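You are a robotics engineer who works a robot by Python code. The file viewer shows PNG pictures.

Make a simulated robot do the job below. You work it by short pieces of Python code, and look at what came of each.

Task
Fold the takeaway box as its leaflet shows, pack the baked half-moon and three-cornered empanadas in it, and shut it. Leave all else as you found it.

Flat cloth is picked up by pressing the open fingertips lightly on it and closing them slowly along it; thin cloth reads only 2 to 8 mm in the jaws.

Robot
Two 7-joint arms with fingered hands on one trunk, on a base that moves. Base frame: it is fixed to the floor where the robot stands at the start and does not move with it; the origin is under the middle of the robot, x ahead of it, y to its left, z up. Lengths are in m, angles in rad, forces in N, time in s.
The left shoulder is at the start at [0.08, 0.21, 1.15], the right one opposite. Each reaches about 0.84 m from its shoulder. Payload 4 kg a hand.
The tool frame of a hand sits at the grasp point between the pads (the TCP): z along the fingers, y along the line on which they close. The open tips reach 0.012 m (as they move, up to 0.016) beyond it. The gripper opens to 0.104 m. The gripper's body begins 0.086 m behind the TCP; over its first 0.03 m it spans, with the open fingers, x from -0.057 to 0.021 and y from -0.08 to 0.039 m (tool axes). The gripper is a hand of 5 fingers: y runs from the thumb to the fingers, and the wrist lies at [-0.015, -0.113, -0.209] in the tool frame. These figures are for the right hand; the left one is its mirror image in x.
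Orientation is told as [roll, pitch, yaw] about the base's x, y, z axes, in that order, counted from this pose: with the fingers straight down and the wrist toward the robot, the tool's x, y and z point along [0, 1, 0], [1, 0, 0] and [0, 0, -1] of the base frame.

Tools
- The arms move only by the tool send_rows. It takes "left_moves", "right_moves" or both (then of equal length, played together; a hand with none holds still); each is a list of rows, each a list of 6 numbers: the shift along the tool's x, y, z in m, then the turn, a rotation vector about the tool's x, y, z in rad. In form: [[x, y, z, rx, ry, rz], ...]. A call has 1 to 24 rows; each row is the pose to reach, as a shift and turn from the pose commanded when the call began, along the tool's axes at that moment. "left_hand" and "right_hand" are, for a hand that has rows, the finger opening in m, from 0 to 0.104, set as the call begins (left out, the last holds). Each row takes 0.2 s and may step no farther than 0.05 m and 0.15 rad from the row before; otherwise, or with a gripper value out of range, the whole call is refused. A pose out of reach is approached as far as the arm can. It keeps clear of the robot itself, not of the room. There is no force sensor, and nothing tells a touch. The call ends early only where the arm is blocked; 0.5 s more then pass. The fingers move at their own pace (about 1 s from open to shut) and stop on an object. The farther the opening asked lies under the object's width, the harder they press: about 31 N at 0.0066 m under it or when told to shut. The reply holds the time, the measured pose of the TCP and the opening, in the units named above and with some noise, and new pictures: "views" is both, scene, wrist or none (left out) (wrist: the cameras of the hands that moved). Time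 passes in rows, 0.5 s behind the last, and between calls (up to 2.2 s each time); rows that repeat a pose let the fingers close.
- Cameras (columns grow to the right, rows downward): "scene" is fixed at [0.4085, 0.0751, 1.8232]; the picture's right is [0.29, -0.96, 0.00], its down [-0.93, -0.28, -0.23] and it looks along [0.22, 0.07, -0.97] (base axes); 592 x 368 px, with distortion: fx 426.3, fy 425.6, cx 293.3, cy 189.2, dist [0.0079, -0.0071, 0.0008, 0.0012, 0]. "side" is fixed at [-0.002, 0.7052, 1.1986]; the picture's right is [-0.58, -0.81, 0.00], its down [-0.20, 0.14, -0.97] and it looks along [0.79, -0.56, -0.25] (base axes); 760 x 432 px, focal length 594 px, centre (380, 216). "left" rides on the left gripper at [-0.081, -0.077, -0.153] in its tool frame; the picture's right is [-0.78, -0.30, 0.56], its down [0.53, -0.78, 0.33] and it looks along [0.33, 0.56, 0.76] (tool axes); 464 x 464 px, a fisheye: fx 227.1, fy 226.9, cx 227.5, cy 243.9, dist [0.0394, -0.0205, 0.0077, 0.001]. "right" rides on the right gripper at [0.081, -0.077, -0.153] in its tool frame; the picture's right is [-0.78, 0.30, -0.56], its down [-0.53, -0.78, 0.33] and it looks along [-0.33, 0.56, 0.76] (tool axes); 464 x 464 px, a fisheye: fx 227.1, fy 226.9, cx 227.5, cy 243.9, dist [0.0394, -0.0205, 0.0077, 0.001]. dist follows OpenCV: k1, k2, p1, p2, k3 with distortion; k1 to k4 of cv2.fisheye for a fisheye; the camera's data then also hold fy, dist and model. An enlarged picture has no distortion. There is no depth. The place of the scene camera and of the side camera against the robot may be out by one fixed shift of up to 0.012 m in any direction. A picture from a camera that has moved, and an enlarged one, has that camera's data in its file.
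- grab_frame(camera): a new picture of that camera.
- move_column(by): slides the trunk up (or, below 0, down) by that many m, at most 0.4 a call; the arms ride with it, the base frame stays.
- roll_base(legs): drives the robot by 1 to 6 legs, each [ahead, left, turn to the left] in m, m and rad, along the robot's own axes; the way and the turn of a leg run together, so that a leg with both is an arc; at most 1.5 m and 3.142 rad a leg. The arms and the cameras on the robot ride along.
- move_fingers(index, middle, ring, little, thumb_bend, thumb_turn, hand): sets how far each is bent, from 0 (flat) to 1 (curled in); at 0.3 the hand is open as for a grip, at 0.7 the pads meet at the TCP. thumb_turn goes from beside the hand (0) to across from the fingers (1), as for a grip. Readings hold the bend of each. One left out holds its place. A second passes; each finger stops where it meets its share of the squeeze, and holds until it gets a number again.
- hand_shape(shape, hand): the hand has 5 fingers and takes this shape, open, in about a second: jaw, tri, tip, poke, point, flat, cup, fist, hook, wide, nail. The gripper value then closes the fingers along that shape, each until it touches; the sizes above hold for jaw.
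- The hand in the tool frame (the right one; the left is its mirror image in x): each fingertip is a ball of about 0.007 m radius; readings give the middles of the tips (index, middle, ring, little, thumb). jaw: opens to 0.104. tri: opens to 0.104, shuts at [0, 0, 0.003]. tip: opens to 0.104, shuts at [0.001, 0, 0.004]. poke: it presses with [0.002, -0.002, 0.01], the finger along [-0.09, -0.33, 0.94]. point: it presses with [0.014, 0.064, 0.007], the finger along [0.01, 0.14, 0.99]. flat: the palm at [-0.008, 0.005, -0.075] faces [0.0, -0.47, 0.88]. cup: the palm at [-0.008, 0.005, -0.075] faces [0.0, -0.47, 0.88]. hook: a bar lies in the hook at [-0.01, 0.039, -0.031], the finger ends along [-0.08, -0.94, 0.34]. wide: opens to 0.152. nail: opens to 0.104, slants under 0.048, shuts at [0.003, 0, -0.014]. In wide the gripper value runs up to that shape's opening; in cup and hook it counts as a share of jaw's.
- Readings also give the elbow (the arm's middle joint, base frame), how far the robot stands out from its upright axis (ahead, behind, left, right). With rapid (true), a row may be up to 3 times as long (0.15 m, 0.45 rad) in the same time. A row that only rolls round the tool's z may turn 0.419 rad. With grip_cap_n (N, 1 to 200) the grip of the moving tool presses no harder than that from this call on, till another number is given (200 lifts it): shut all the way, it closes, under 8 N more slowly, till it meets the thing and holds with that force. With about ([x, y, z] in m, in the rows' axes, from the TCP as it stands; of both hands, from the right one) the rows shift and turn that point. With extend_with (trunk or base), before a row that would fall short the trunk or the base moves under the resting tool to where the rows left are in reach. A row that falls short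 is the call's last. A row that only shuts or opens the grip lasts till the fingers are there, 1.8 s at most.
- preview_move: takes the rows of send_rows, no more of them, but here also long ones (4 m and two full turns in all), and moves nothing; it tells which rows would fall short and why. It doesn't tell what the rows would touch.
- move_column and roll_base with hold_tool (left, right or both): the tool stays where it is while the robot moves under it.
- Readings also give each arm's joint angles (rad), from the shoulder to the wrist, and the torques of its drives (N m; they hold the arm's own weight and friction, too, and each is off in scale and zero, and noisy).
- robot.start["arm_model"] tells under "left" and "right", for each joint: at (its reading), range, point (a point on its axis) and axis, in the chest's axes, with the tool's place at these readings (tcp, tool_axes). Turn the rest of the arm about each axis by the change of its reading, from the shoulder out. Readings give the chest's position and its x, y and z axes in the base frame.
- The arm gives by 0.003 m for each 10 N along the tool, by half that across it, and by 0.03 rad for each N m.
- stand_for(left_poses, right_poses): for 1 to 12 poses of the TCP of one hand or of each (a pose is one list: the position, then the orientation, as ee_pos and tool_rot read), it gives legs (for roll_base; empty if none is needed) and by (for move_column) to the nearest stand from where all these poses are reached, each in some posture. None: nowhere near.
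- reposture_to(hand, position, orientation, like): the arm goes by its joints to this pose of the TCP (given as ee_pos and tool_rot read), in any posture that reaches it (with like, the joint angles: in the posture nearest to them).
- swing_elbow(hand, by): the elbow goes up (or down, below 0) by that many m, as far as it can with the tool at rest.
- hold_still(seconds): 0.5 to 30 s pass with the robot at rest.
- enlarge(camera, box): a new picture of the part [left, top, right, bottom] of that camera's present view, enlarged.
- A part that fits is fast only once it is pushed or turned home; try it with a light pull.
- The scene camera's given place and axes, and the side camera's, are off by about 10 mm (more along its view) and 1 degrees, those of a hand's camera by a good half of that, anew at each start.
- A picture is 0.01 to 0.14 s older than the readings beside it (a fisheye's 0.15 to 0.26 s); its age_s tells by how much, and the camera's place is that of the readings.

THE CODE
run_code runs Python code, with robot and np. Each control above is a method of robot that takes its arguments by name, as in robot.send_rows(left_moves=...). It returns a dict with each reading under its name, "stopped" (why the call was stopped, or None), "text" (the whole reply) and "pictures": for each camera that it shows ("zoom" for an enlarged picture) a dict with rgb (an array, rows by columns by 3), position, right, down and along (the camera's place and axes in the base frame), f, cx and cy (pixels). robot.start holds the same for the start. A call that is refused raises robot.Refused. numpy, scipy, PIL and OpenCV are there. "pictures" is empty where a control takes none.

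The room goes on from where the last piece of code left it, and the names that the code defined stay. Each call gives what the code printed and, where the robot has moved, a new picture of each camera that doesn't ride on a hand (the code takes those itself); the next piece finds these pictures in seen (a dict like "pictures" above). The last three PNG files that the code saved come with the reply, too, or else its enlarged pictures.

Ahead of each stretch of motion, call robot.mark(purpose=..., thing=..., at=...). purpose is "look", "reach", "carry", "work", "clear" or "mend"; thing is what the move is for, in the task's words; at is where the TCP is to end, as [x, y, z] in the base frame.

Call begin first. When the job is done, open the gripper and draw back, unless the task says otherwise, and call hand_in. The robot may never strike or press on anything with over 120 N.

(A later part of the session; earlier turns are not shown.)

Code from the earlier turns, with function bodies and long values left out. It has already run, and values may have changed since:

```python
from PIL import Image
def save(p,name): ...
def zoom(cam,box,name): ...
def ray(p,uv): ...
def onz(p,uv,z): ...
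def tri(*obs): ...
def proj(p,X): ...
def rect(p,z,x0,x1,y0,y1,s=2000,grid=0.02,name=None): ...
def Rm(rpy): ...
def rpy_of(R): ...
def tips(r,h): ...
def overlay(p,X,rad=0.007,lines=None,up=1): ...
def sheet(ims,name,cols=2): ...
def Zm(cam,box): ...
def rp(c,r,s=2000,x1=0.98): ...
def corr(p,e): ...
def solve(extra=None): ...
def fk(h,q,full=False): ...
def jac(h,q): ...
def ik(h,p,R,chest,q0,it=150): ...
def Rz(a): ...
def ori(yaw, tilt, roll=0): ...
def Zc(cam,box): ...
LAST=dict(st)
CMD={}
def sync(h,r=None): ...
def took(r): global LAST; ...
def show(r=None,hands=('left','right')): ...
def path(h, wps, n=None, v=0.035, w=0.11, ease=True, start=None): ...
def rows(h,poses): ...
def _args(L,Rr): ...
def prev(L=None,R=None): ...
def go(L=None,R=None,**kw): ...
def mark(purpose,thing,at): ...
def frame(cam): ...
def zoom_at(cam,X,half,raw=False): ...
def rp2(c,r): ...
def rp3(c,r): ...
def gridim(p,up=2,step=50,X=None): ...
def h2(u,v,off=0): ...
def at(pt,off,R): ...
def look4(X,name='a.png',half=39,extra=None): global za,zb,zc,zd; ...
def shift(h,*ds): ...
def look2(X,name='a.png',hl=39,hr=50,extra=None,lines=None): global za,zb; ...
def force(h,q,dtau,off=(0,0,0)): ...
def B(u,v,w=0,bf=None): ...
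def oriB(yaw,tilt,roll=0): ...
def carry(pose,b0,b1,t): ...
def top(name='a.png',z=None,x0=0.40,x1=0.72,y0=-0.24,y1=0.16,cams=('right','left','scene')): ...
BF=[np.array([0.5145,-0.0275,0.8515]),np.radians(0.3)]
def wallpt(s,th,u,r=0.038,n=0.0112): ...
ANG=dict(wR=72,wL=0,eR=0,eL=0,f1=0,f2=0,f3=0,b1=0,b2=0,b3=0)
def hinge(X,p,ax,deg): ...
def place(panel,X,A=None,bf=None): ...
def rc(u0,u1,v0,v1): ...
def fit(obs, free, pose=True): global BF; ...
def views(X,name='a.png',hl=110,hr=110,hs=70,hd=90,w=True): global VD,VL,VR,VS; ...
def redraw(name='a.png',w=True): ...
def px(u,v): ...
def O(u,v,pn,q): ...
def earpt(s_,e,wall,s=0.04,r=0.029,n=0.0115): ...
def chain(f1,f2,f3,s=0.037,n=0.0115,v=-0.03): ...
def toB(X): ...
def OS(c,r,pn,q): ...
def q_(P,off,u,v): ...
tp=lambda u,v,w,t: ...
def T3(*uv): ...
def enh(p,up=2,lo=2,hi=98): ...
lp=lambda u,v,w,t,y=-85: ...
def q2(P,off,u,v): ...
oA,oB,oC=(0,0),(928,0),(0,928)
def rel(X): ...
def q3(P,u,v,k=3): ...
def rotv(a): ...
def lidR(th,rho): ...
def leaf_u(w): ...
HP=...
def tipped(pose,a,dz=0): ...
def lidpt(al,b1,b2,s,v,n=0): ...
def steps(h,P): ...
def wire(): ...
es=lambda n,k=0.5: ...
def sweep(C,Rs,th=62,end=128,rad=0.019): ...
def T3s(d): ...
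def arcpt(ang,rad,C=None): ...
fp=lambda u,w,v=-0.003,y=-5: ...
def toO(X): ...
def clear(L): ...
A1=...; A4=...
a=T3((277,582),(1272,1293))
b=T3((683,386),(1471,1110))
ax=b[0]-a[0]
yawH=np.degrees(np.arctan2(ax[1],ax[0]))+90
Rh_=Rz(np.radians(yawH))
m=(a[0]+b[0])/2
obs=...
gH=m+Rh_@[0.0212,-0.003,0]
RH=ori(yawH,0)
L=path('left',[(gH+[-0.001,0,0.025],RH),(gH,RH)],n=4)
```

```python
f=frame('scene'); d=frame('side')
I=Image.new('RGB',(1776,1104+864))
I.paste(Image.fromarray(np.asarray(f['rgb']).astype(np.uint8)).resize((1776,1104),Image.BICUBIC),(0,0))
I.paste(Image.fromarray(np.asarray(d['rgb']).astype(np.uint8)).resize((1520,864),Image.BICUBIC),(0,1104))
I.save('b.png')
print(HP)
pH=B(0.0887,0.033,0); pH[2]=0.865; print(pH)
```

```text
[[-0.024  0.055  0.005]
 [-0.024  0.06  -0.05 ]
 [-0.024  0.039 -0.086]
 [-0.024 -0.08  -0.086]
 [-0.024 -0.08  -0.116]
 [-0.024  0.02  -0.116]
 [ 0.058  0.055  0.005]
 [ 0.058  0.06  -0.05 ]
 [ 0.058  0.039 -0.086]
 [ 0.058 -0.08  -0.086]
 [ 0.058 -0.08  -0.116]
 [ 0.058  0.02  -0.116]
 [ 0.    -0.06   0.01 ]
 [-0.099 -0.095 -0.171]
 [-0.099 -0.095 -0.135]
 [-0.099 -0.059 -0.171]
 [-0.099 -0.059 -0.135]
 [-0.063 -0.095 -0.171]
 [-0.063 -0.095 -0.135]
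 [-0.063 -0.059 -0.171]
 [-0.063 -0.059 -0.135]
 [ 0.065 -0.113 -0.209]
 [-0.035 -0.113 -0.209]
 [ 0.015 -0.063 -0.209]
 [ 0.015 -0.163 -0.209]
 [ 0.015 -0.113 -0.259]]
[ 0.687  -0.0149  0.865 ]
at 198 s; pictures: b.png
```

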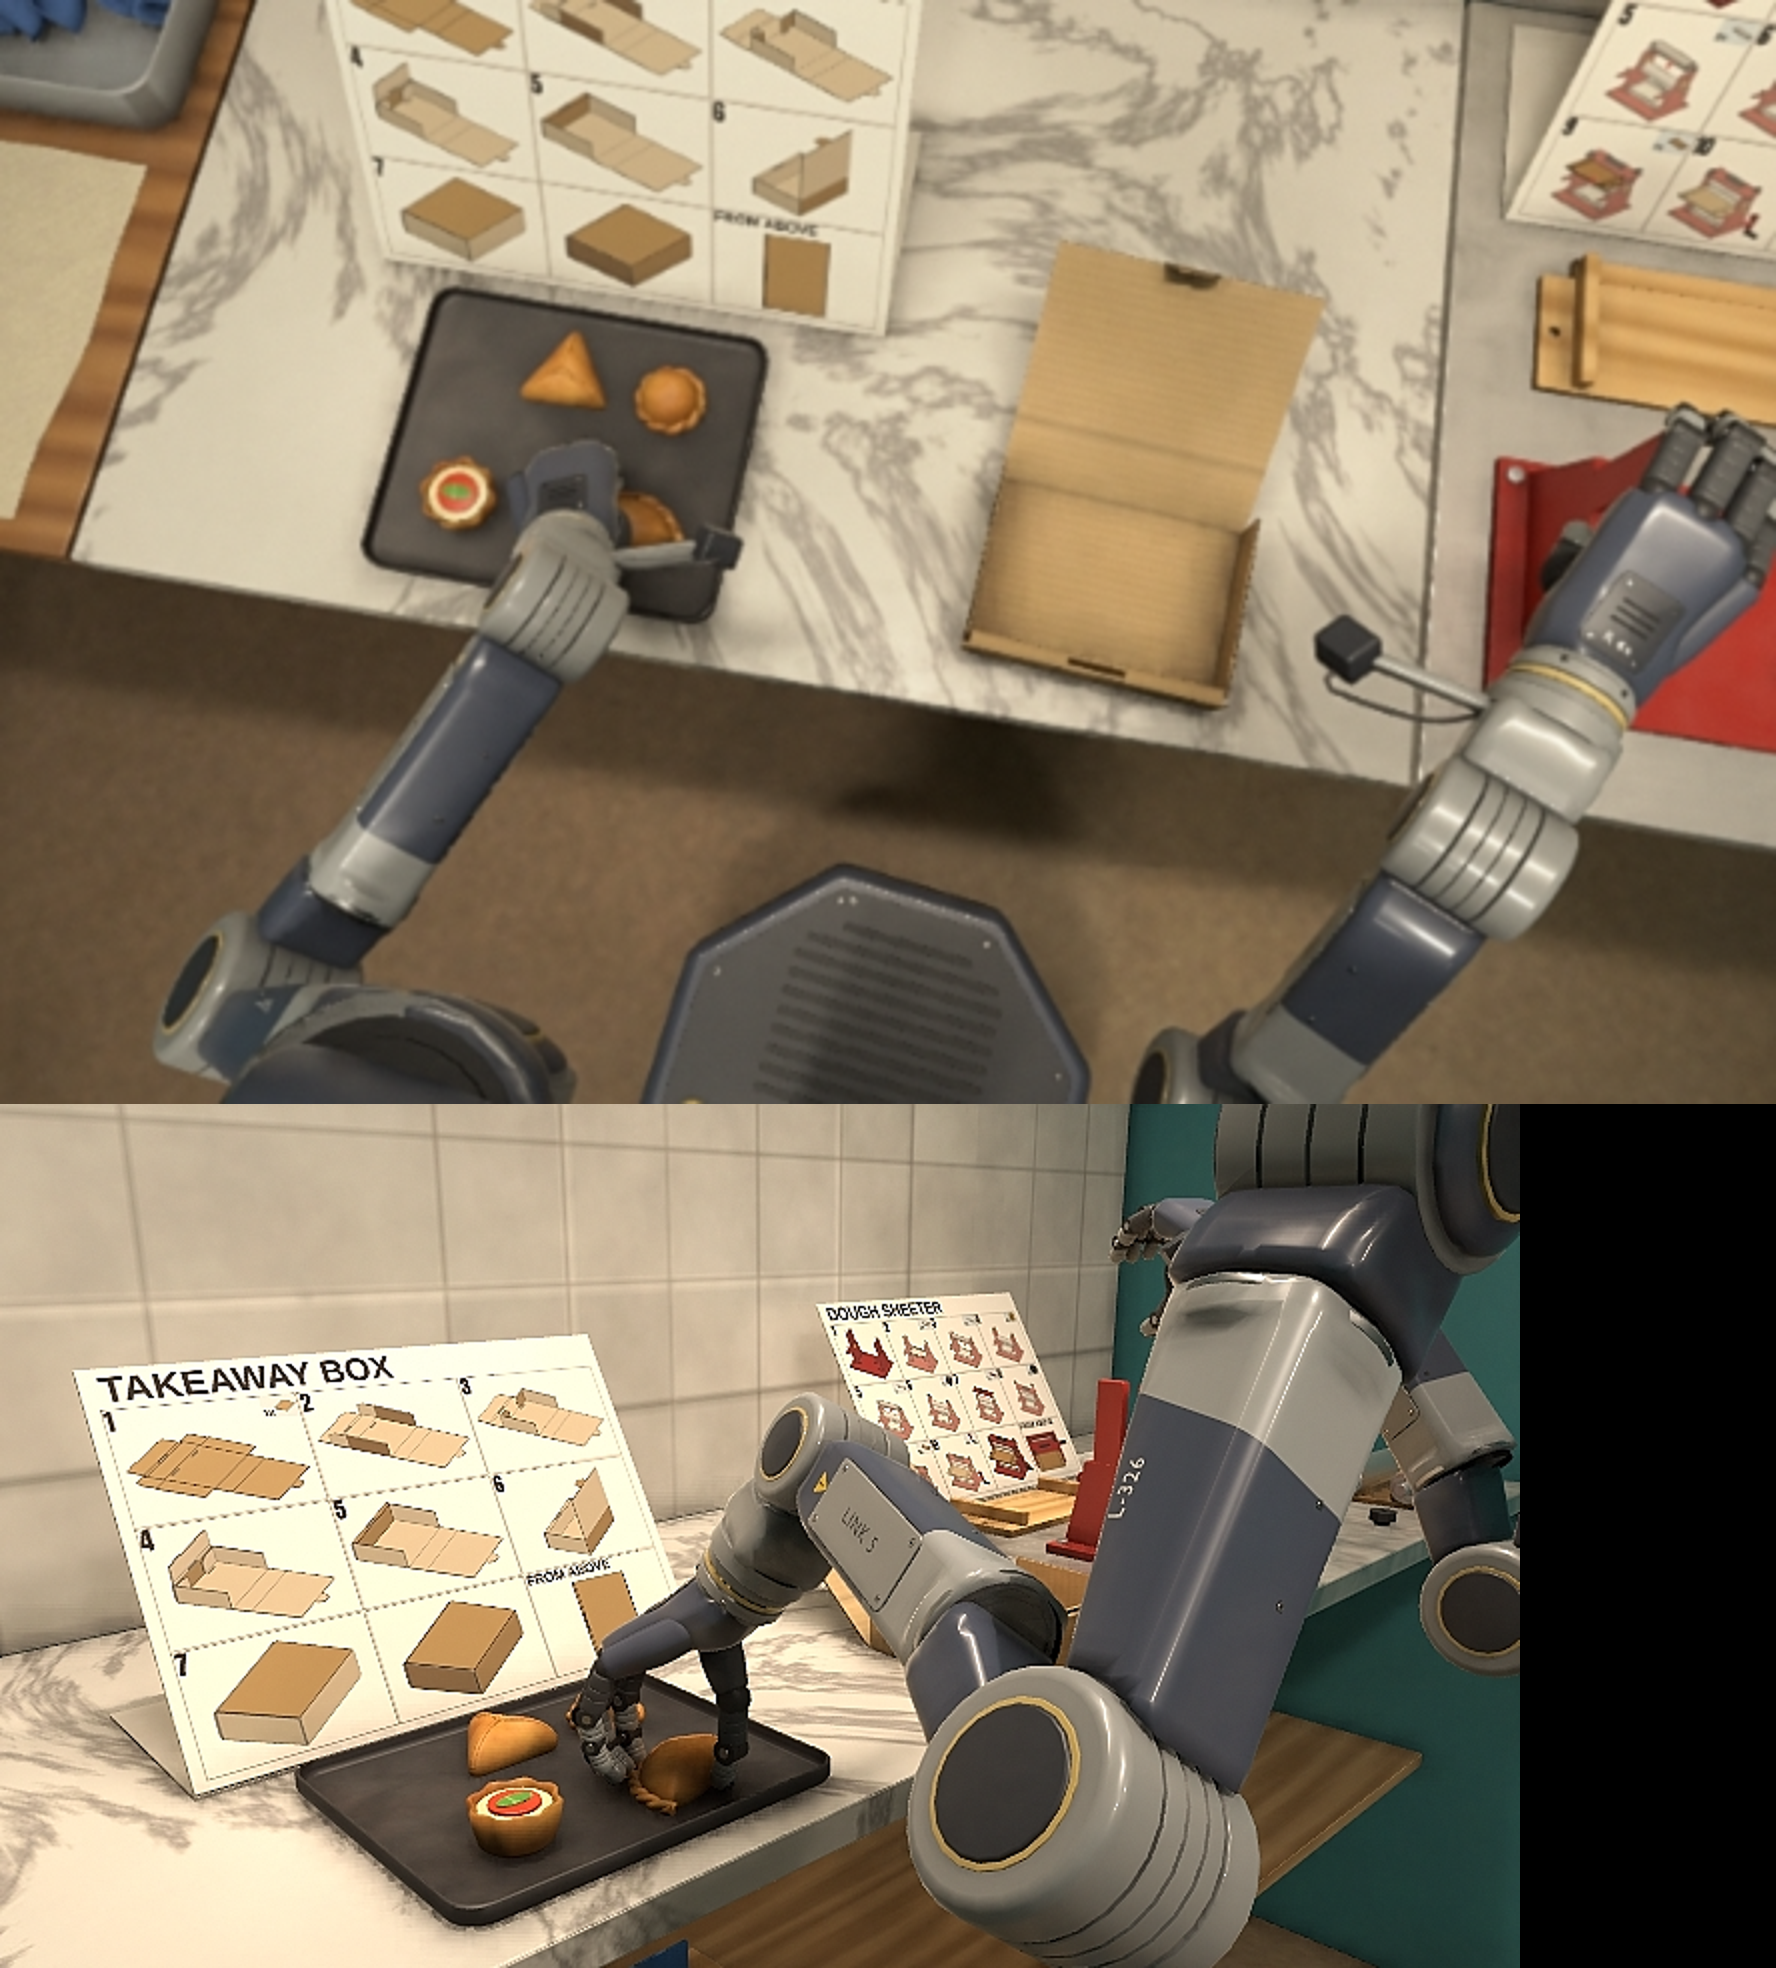

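```python
RP=oriB(0,0)
p0=CMD['left'][0].copy()
L1=path('left',[(p0+[0,0,0.04],RH)],n=3)
st=L1[-1]
L2=path('left',[(np.array([0.618,0.27,0.94]),ori(26,0)),(np.array([0.675,0.06,0.945]),ori(8,0)),(np.array([pH[0],pH[1],0.925]),RP)],n=12,start=st)
print(steps('left',L1+L2)); clear(L1+L2); r=prev(L1+L2+[(pH,RP)])
mark('carry','half-moon empanada',pH)
r=go(L1); print(r['left_width'])
if abs(r['left_width']-0.0507)<0.004:
    r=go(L2); print(r['left_width'])
show(hands=('left',))
views(B(0.08,0.02,0.03),hl=170,hr=200)
```

```text
(np.float64(0.04), 0.057)
min height 0.014 leaflet gap 0.146
every row is in reach
left fingertips at the last pose, as now bent (base frame): [[0.719, -0.019, 0.861], [0.718, -0.002, 0.861], [0.713, 0.015, 0.865], [0.711, 0.03, 0.877], [0.653, -0.017, 0.862]]
0.0408
left pos [0.6066 0.3282 0.9052] dev mm [-1.3 -0.1  1.5] drot [-0.004  0.003 -0.002] w 0.0408 jaw
   q [1.485, 0.696, -1.59, 2.009, 0.248, -1.47, 0.85] tau [-0.14, 5.99, 2.59, 4.82, -0.69, 0.7, -0.08] elbow [0.248, 0.4042, 1.0088]
   tips [[-0.0062, 0.027, 0.0037], [0.0109, 0.032, 0.0038], [0.0277, 0.0229, -0.0002], [0.0423, 0.0261, -0.0117], [-0.0001, -0.0281, 0.0029]] bend [0.54, 0.52, 0.58, 0.57, 0.55, 1.0]
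chest [0.1708, 0.0008, 1.2385] t 198.9
at 199 s; pictures: scene, side, a.png
```

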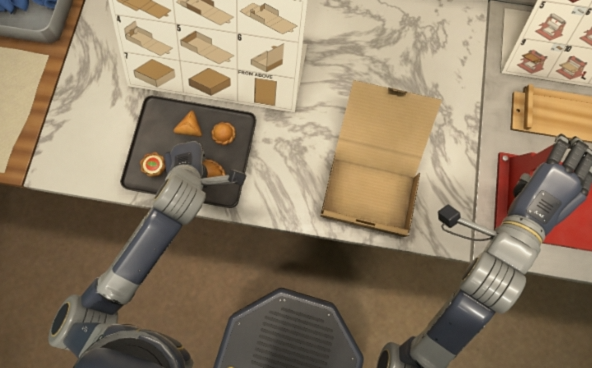

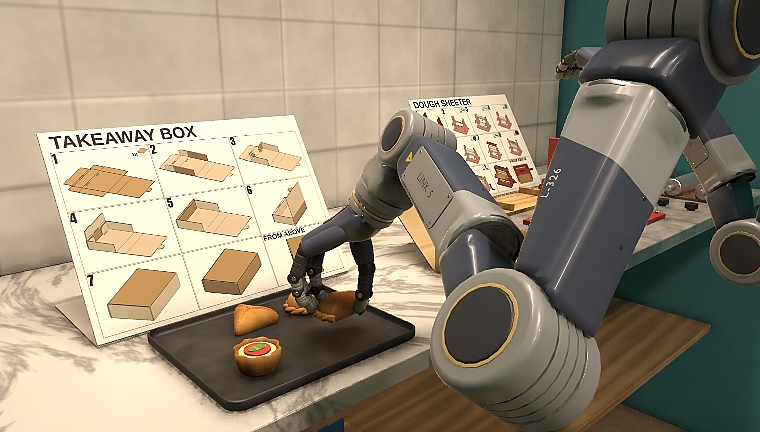

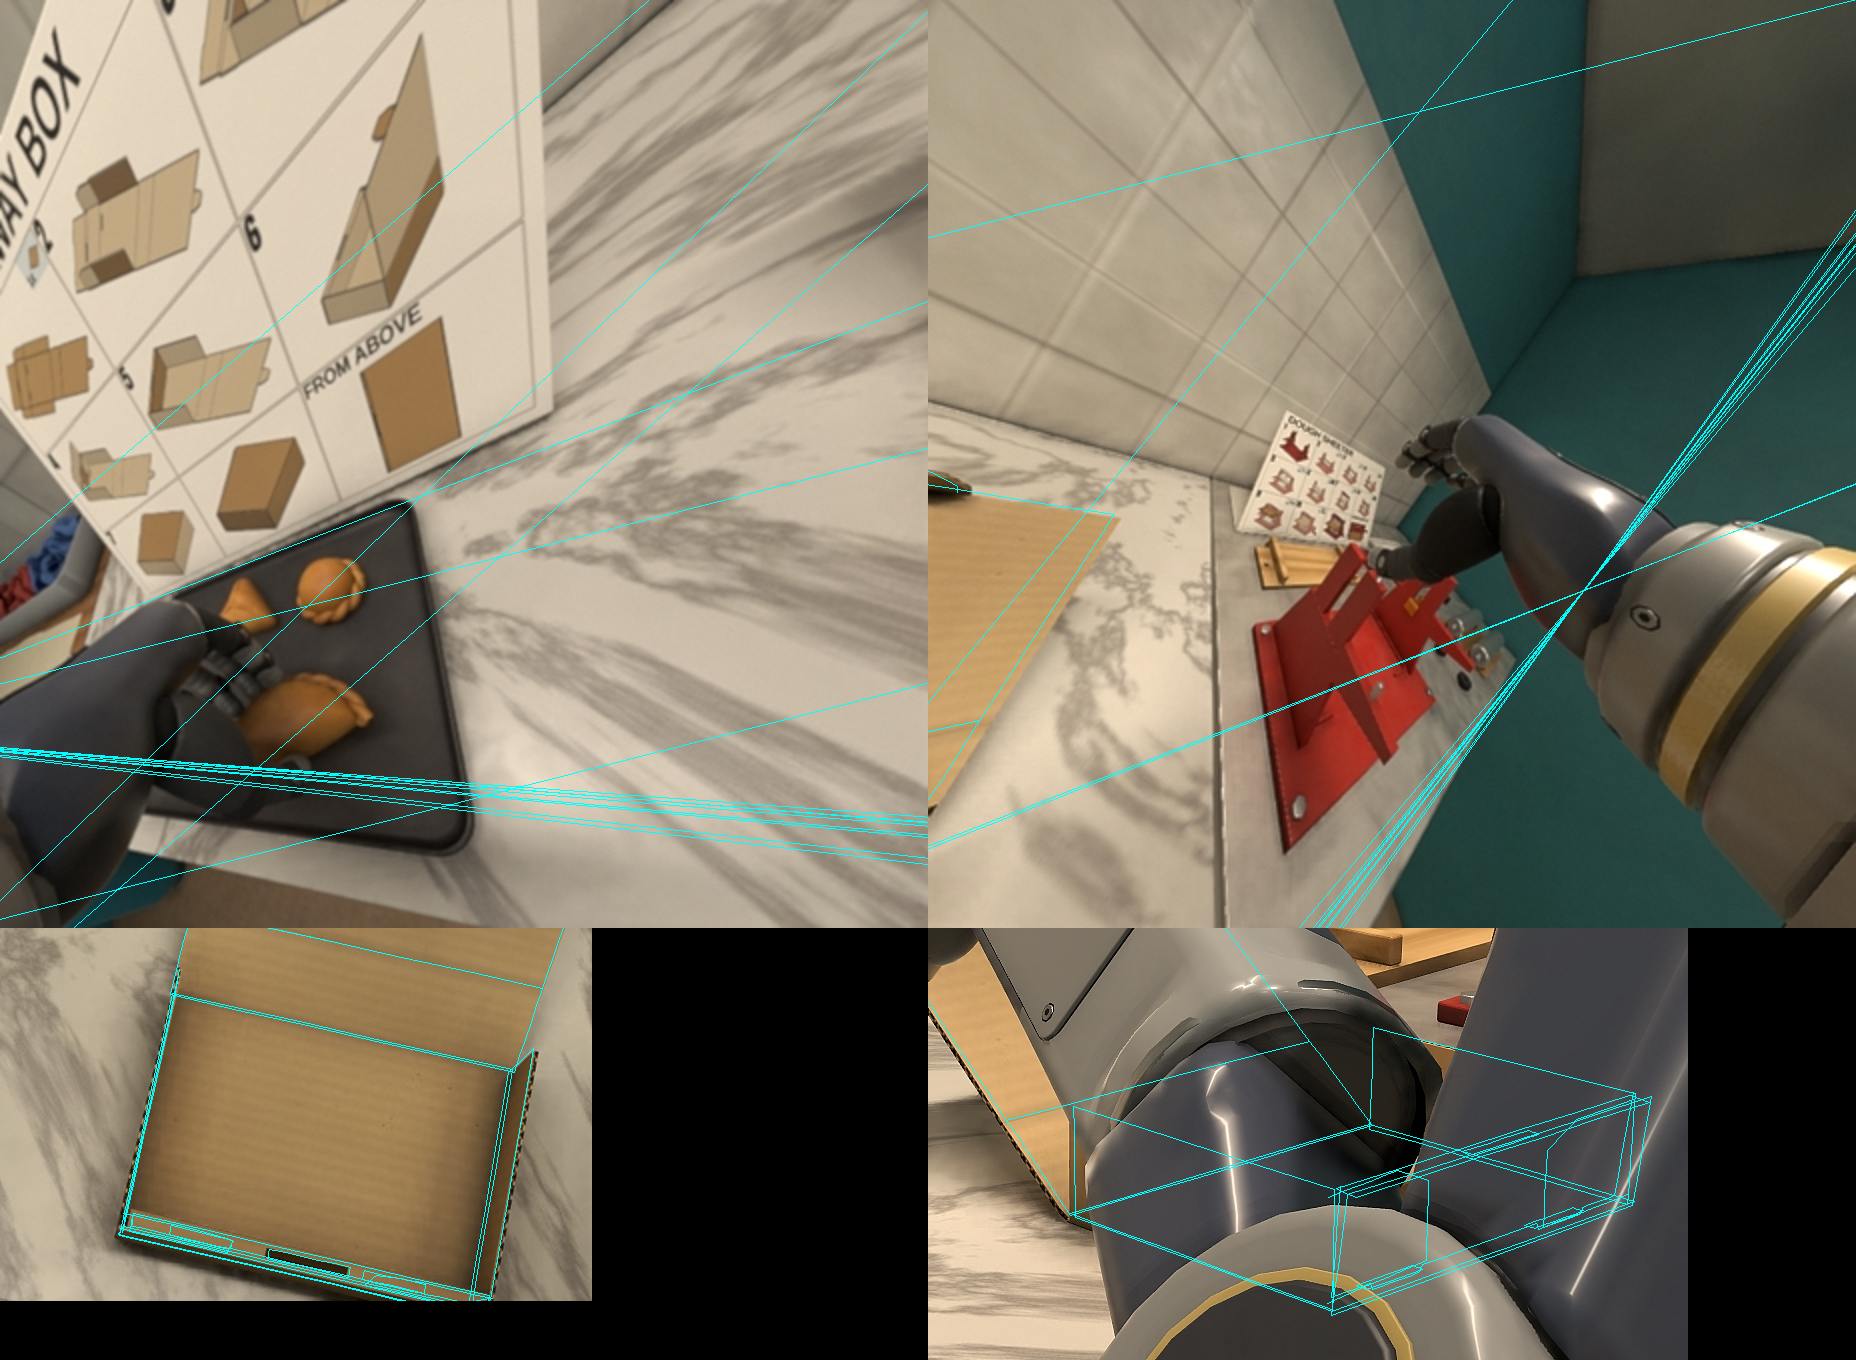

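```python
views(np.array([0.607,0.328,0.90]),hl=70,hd=55,hs=40,w=False)
```

```text
at 199 s; pictures: a.png
```

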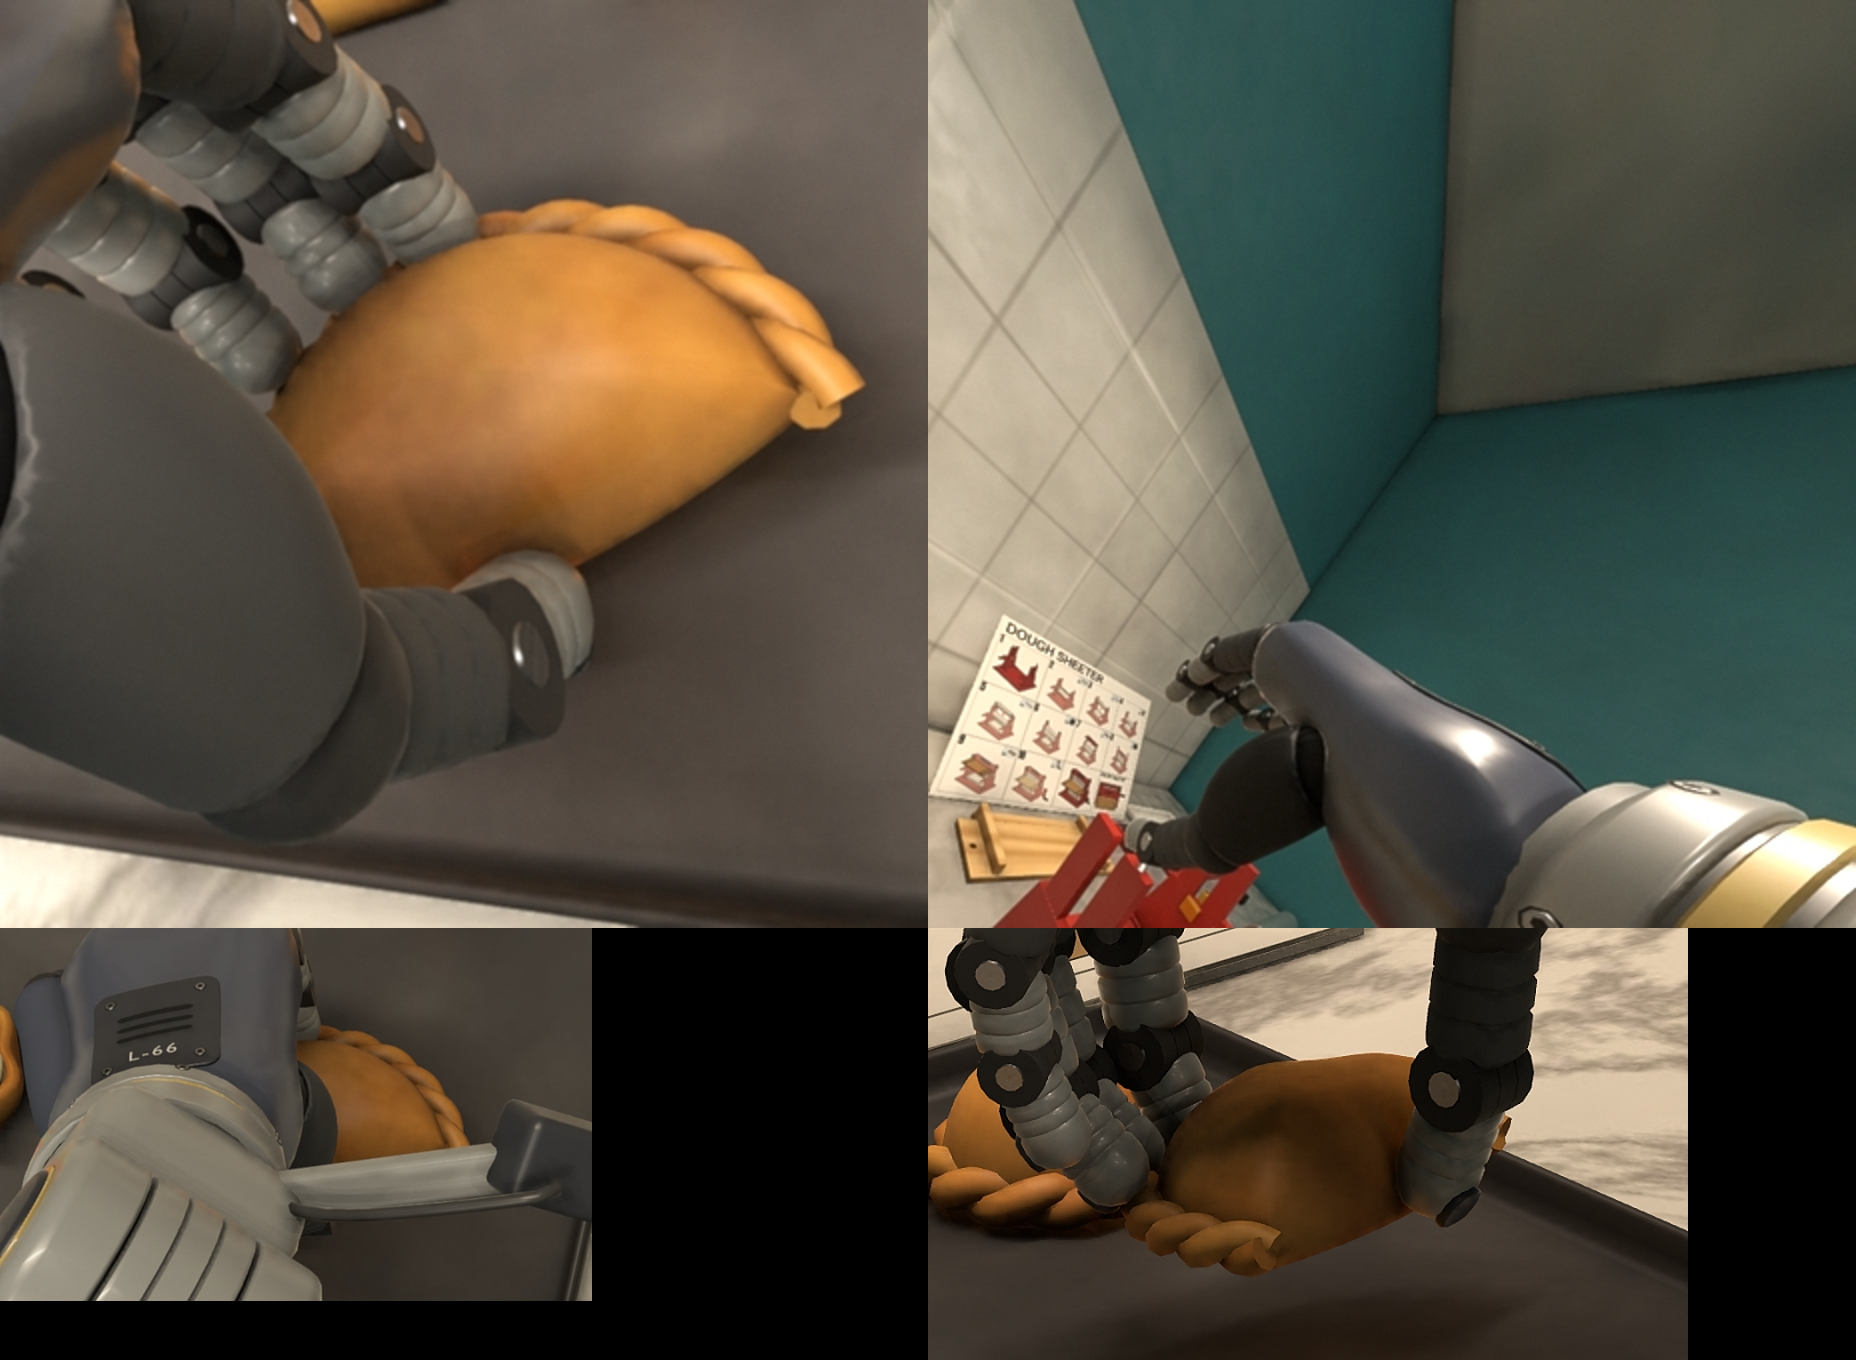

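```python
for i in range(3):
    r=robot.grab_frame(camera='left'); print({k:r[k] for k in r if k in('left_width','clock','left_bend','left_fingertips')})
print(r['text'][:600])
T3s({'tipR':[(815,405),(440,1140)]})
for nm,uv in {'tipR_side':(1500,1135),'tipL_side':(1268,1252)}.items():
    p,q=px(*uv); o,d=ray(p,q); print(nm,o,d)
p,q=px(815,405); o1,d1=ray(p,q); print(tri(px(815,405),px(1500,1135)))
```

```text
{}
{}
{}
taken
tipR [0.0399 0.3442 0.0083] [0.0015 0.0015]
tipR_side [-0.011   0.7038  1.2007] [ 0.7638 -0.5196 -0.3829]
tipL_side [-0.011   0.7038  1.2007] [ 0.7854 -0.4661 -0.4073]
(array([0.6121, 0.2811, 0.889 ]), [0.0010653485680239877, 0.0010653485680242704])
at 199 s; pictures: none, as the robot has not moved
```

```python
L2=path('left',[(np.array([0.618,0.28,0.94]),ori(26,0)),(np.array([0.675,0.06,0.947]),ori(8,0)),(np.array([pH[0],pH[1],0.93]),RP)],n=13)
print(steps('left',L2)); print(np.array([p for p,_ in L2]).round(3))
r=go(L2[:2]); print(r['left_width'],r['left_fingertips'])
if abs(r['left_width']-0.0408)<0.0025:
    L3=path('left',[(np.array([0.675,0.06,0.947]),ori(8,0)),(np.array([pH[0],pH[1],0.93]),RP)],n=11); print(steps('left',L3))
    r=go(L3); print(r['left_width'])
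show(hands=('left',))
views(CMD['left'][0]-[0,0,0.02],hl=150,hr=200)
```

```text
(np.float64(0.038), 0.051)
[[ 0.611  0.313  0.919]
 [ 0.615  0.296  0.934]
 [ 0.619  0.275  0.94 ]
 [ 0.626  0.249  0.942]
 [ 0.634  0.218  0.944]
 [ 0.644  0.183  0.945]
 [ 0.654  0.147  0.946]
 [ 0.664  0.111  0.947]
 [ 0.671  0.078  0.947]
 [ 0.677  0.05   0.946]
 [ 0.681  0.025  0.942]
 [ 0.684  0.004  0.936]
 [ 0.687 -0.015  0.93 ]]
0.0406 [[-0.0062, 0.027, 0.0037], [0.0109, 0.032, 0.0038], [0.0277, 0.0229, -0.0002], [0.0423, 0.0261, -0.0117], [-0.0001, -0.0281, 0.0029]]
(np.float64(0.038), 0.052)
0.0405
left pos [ 0.6882 -0.0153  0.9303] dev mm [ 1.2 -0.4  0.3] drot [ 0.002 -0.001  0.003] w 0.0405 jaw
   q [0.159, 0.944, -1.258, 1.55, 0.3, -1.587, 1.189] tau [-1.06, 10.3, 3.33, 3.5, -0.94, 0.5, 0.01] elbow [0.4864, 0.2664, 1.057]
   tips [[-0.0062, 0.027, 0.0037], [0.0109, 0.032, 0.0038], [0.0277, 0.0229, -0.0002], [0.0423, 0.0261, -0.0117], [-0.0001, -0.0281, 0.0029]] bend [0.54, 0.52, 0.58, 0.57, 0.55, 1.0]
chest [0.172, 0.0003, 1.2385] t 202.4
at 202 s; pictures: scene, side, a.png
```

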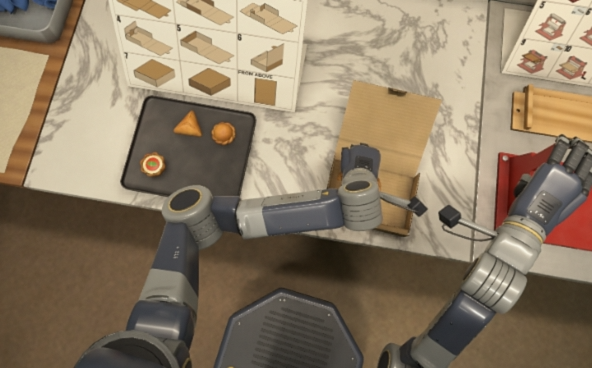

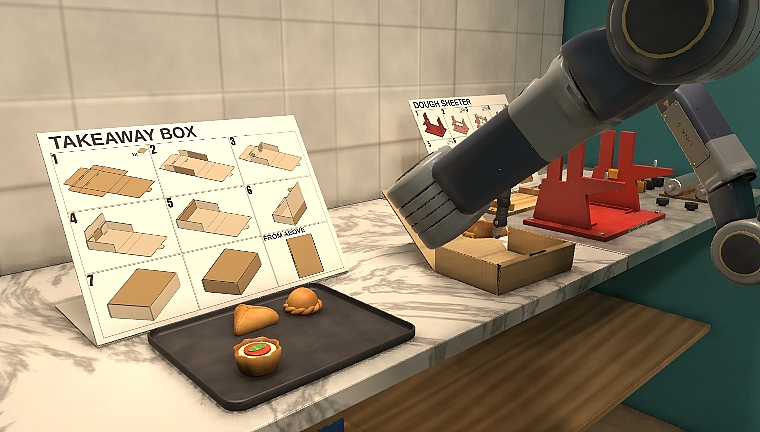

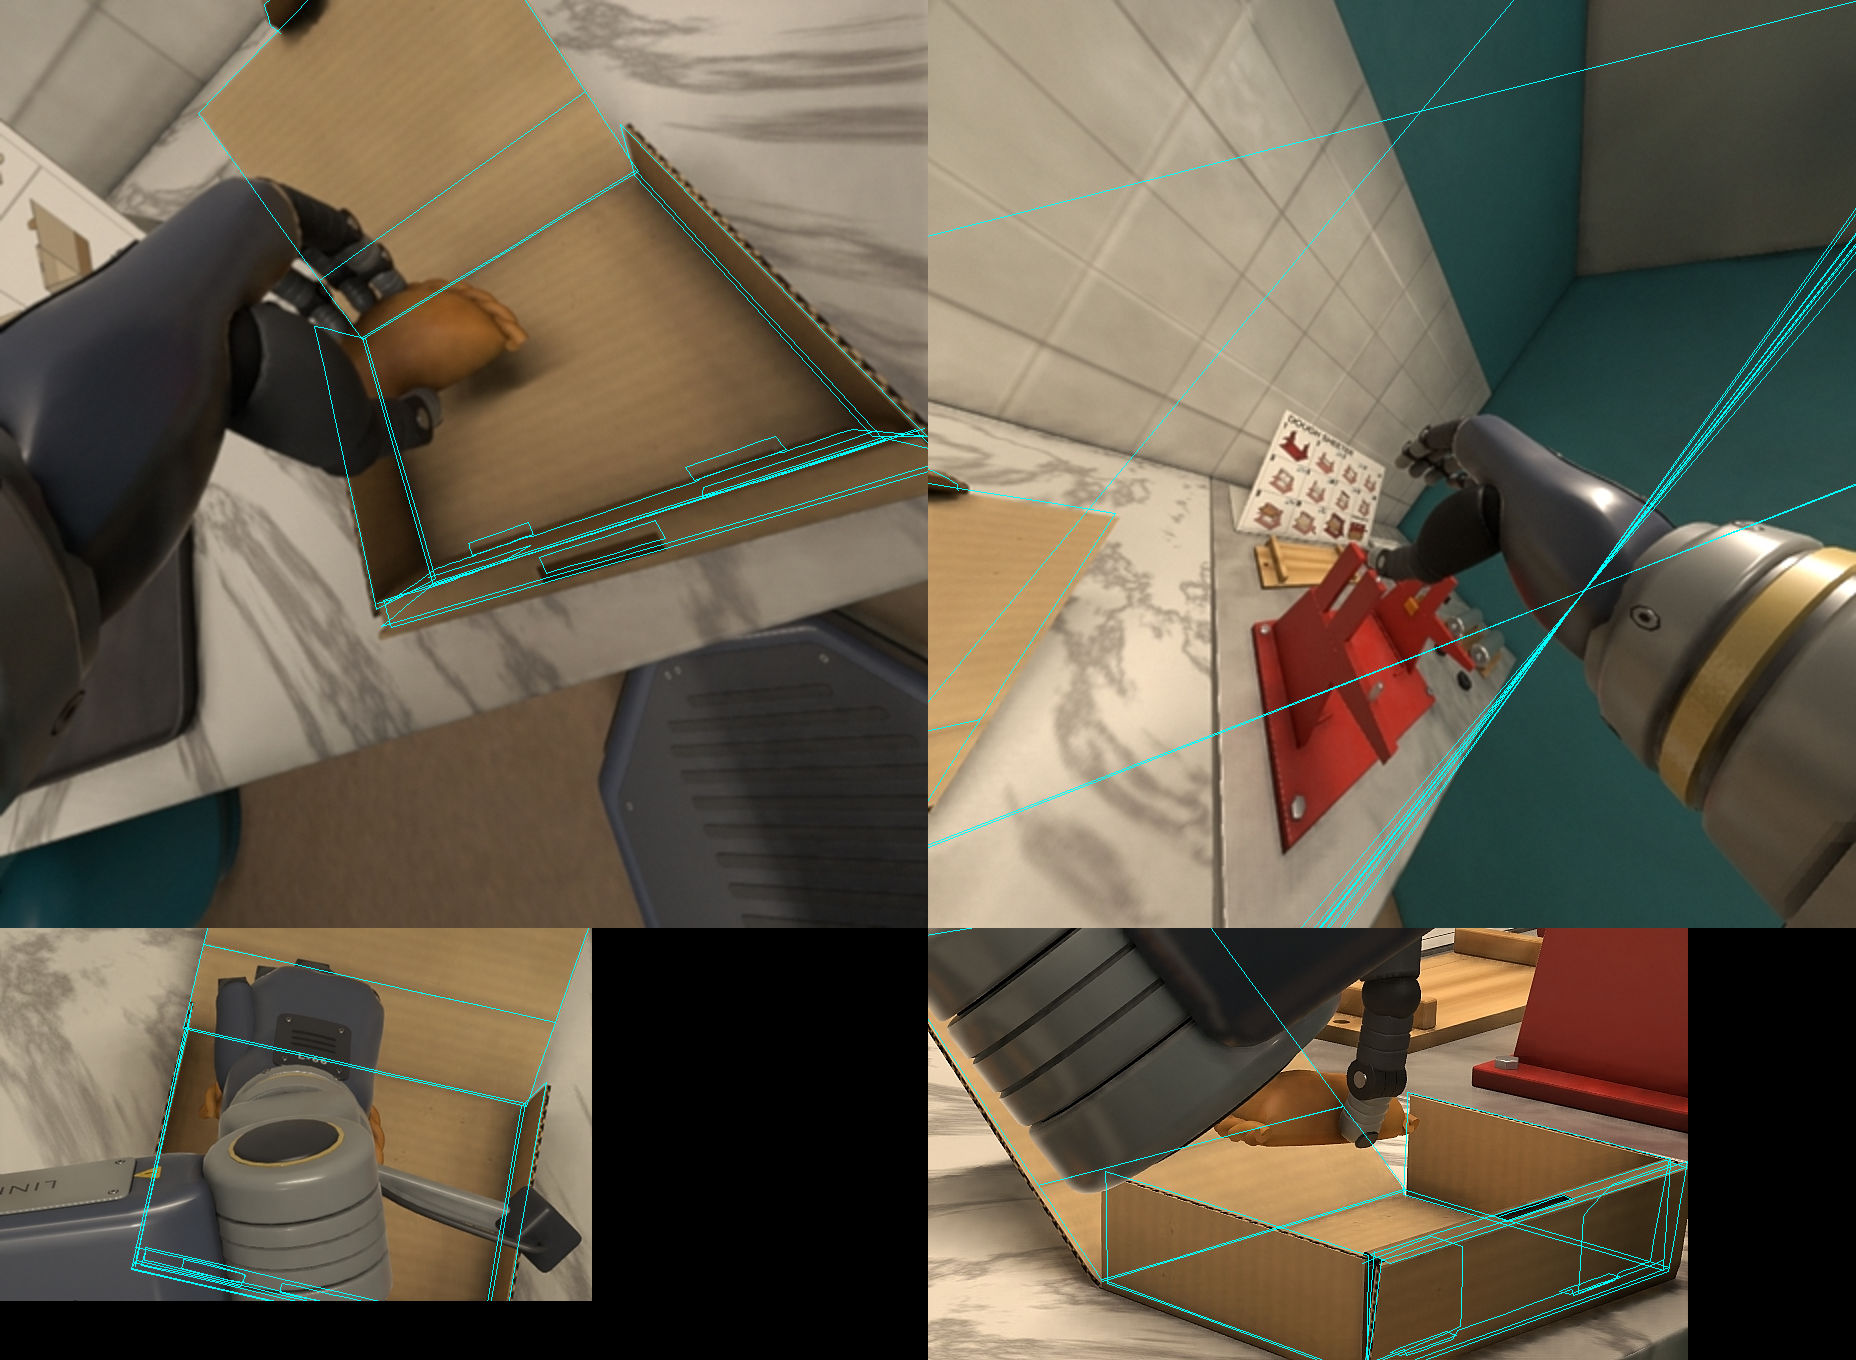

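```python
T3s({'tipL':[(207,1108),(1256,1136)],'tipR':[(518,340),(1412,1120)]})
print(toB(CMD['left'][0]))
```

```text
tipL [0.0766 0.0793 0.0736] [0.0008 0.0008]
tipR [ 0.0708 -0.0117  0.0643] [0.0006 0.0006]
[0.0887 0.033  0.0785]
at 202 s; pictures: none, as the robot has not moved
```

```python
X=np.array([0.73,0.405,0.865])
VS=zoom_at('scene',X,32);VD=zoom_at('side',X,62)
pts=np.array([[0.689,0.4375,0.857],[0.697,0.371,0.857],[0.749,0.411,0.857],[0.716,0.405,0.879]])
ls=[[ [x,0.36,0.865],[x-0.012,0.46,0.865]] for x in (0.77,0.78)]
a=overlay(VS,pts,rad=0.002,lines=ls,up=2); b=overlay(VD,pts,rad=0.002,lines=ls,up=2)
S=Image.new('RGB',(1520,736+864)); S.paste(a,(0,0)); S.paste(b,(0,736)); S.save('b.png')
```

```text
at 202 s; pictures: b.png
```

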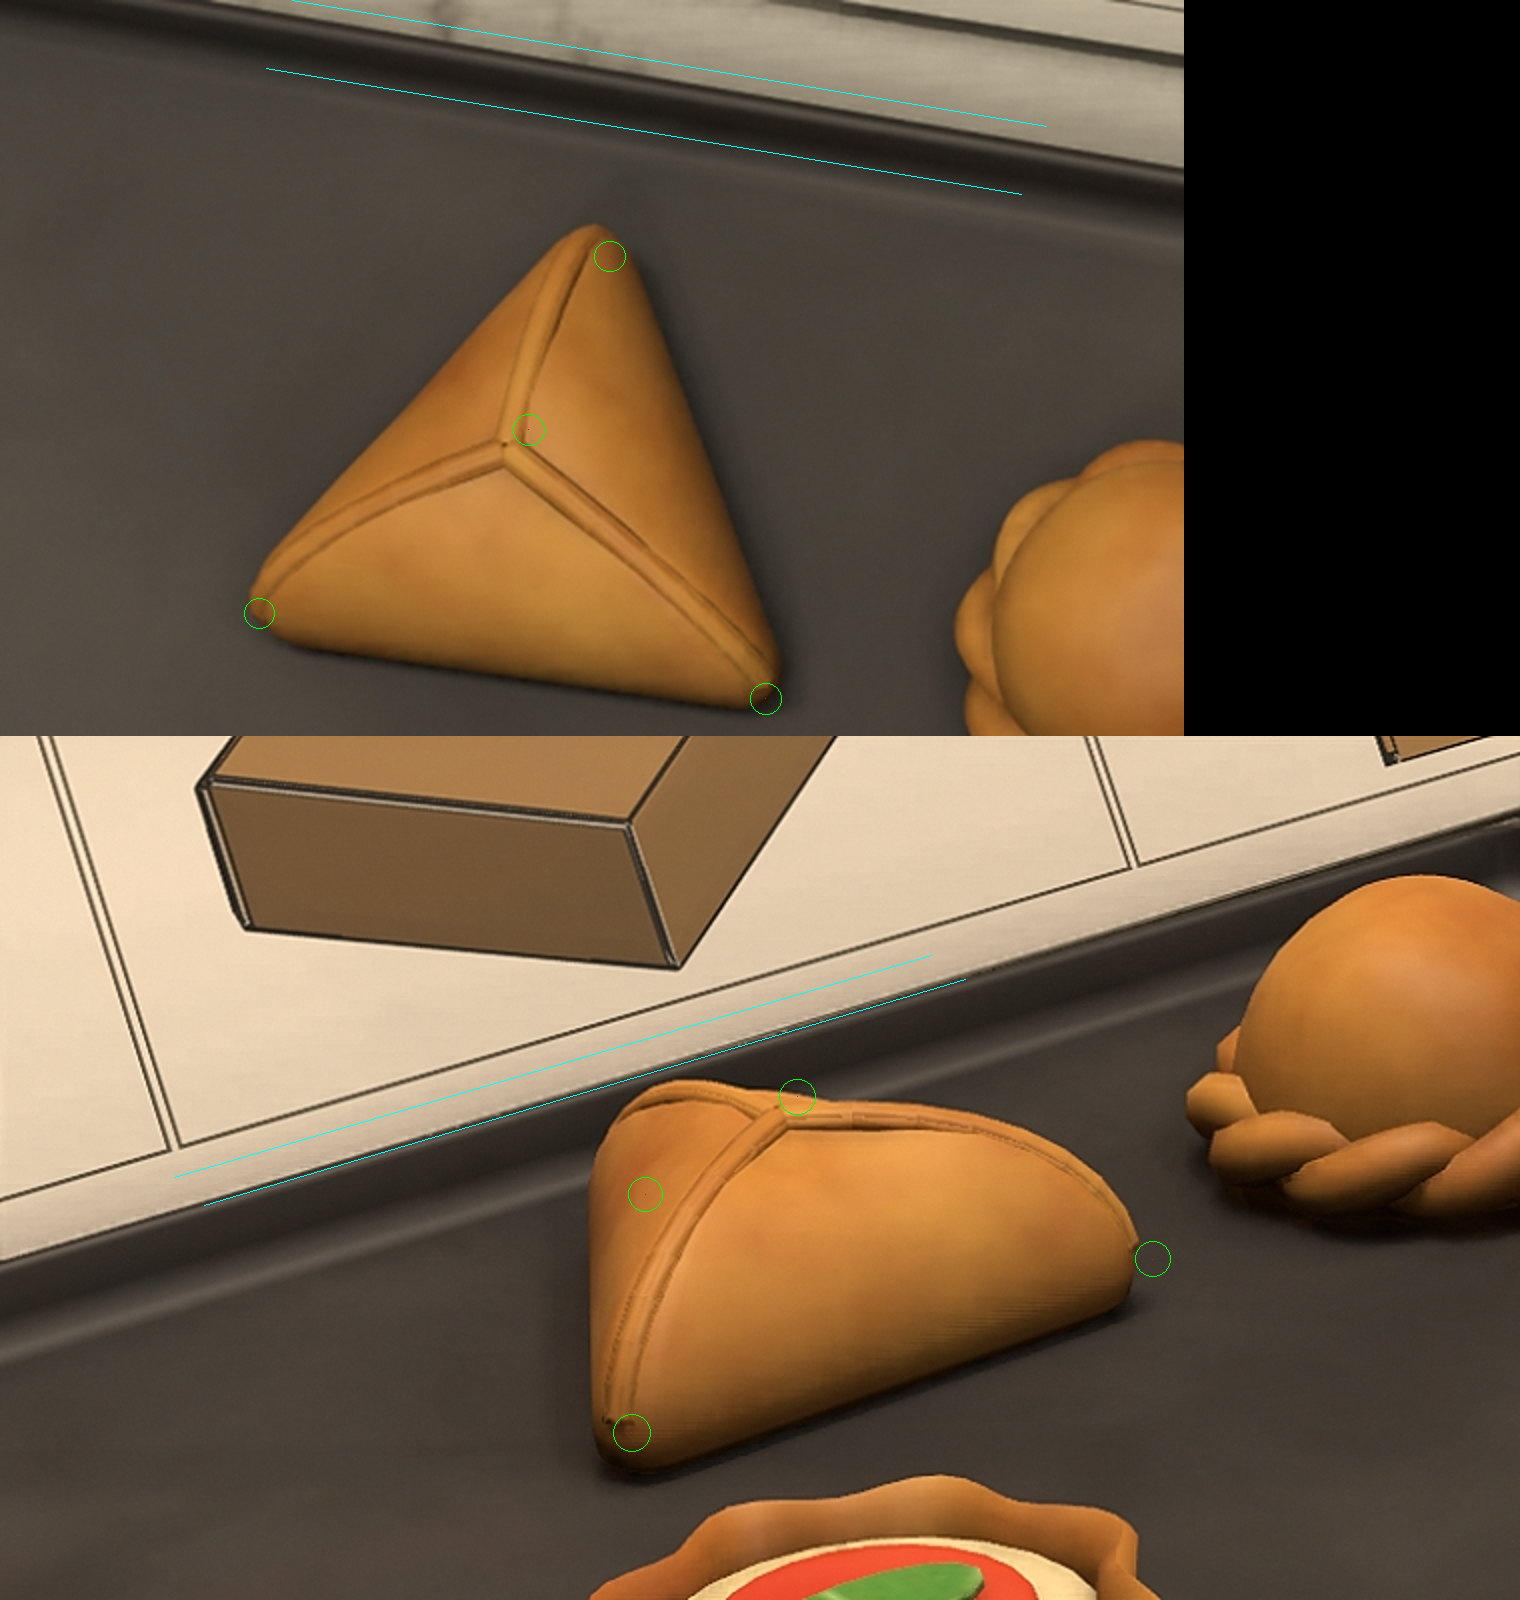

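```python
cA=np.array([0.6893,0.4385]);cB=np.array([0.6965,0.3715]);cC=np.array([0.7500,0.4125])
m=(cB+cC)/2; d=m-cA; yT=np.degrees(np.arctan2(d[1],d[0])); e=cC-cB; print(yT,np.degrees(np.arctan2(e[1],e[0]))-90,np.linalg.norm(d))
RT=ori(-52.6,0); gT=np.r_[(cA+m)/2+0.001*d/np.linalg.norm(d),0.863]; print(gT)
pH=B(0.0887,0.037,0); pH[2]=0.8665
D=path('left',[(pH+[0,0,0.04],RP),(pH,RP)],n=5)
U=[(pH,RP)]*2+path('left',[(pH+[0,0,0.035],RP),(pH+[0,0.012,0.075],ori(0,0))],n=3,start=(pH,RP),ease=False)
G=path('left',[(np.array([0.69,0.12,0.955]),ori(-15,0)),(np.array([0.70,0.34,0.95]),ori(-46,0)),(gT+[0,0,0.05],RT)],n=14,start=U[-1])
print(steps('left',D+U+G)); clear(G+[(gT,RT)]); r=prev(D+U[2:]+G+[(gT,RT)])
```

```text
-53.866536989881226 -52.53506372332813 0.05757475575284705
[0.7069 0.4144 0.863 ]
(np.float64(0.04), 0.096)
min height 0.001 leaflet gap 0.011
every row is in reach
left fingertips at the last pose, as now bent (base frame): [[0.718, 0.39, 0.859], [0.734, 0.397, 0.859], [0.743, 0.413, 0.863], [0.756, 0.42, 0.875], [0.688, 0.438, 0.86]]
at 202 s; pictures: scene, side
```

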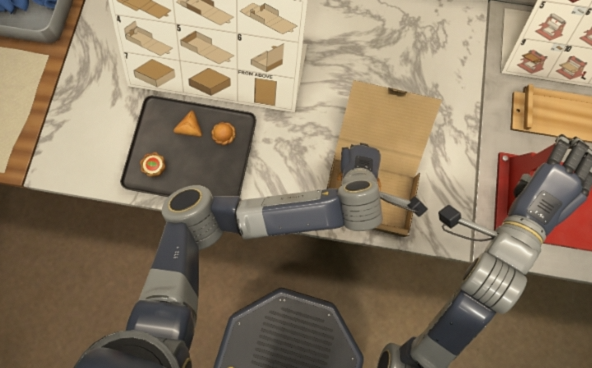

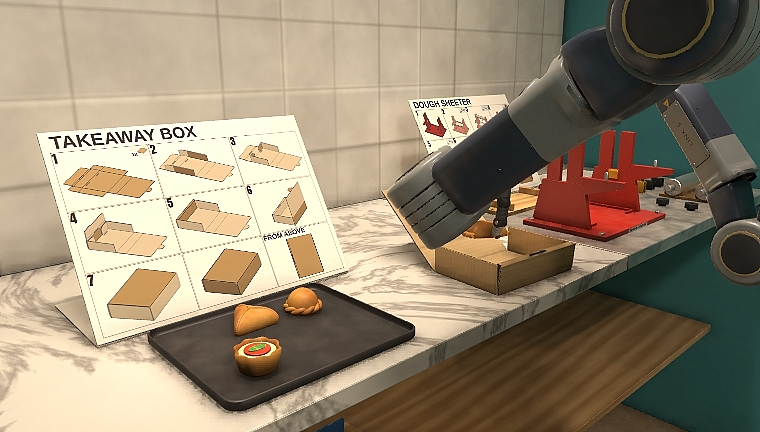

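```python
mark('carry','half-moon empanada',pH)
r=go(D); show(hands=('left',))
V1=zoom_at('left',pH,110)
if not r.get('stopped') and abs(r['left_ee_pos'][2]-pH[2])<0.006:
    mark('reach','three-cornered empanada',gT)
    r=go(U+G,left_hand=0.076); show(hands=('left',))
views(np.array([0.715,0.41,0.87]),hl=90,hd=70,hs=60,w=False)
VS2=zoom_at('scene',B(0.08,0,0.02),70)
S=Image.new('RGB',(928+1184,928)); S.paste(overlay(V1,None,up=2),(0,0)); S.paste(overlay(VS2,None,lines=wire(),up=2),(928,0)); S.resize((1900,835)).save('b.png')
```

```text
left pos [ 0.6858 -0.0108  0.8699] dev mm [-1.   0.1  3.4] drot [ 0.    -0.005  0.006] w 0.0406 jaw
   q [0.201, 0.841, -1.347, 1.482, 0.208, -1.445, 1.225] tau [-0.63, 8.02, 1.81, 3.05, -0.28, 0.35, -0.08] elbow [0.4613, 0.2722, 1.0332]
   tips [[-0.0062, 0.027, 0.0037], [0.0109, 0.0303, 0.0042], [0.0277, 0.0229, -0.0002], [0.0423, 0.0261, -0.0117], [-0.0001, -0.0281, 0.0029]] bend [0.54, 0.52, 0.58, 0.57, 0.54, 1.0]
chest [0.1722, -0.0, 1.2378] t 203.9
left pos [0.7052 0.4152 0.9143] dev mm [-1.7  0.8  1.3] drot [-0.002 -0.002  0.001] w 0.0789 jaw
   q [1.086, 1.091, -1.101, 0.963, 1.518, -1.393, -1.218] tau [-0.07, 13.19, 2.89, 4.17, 0.75, 0.42, -0.02] elbow [0.3561, 0.4508, 1.0919]
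   tips [[-0.0061, 0.0454, 0.0041], [0.0111, 0.045, 0.0037], [0.0275, 0.0454, -0.0001], [0.0433, 0.0467, -0.0141], [-0.0002, -0.0468, 0.0024]] bend [0.41, 0.41, 0.41, 0.41, 0.39, 0.99]
chest [0.1737, 0.0008, 1.2377] t 209.1
at 209 s; pictures: scene, side, a.png, b.png
```

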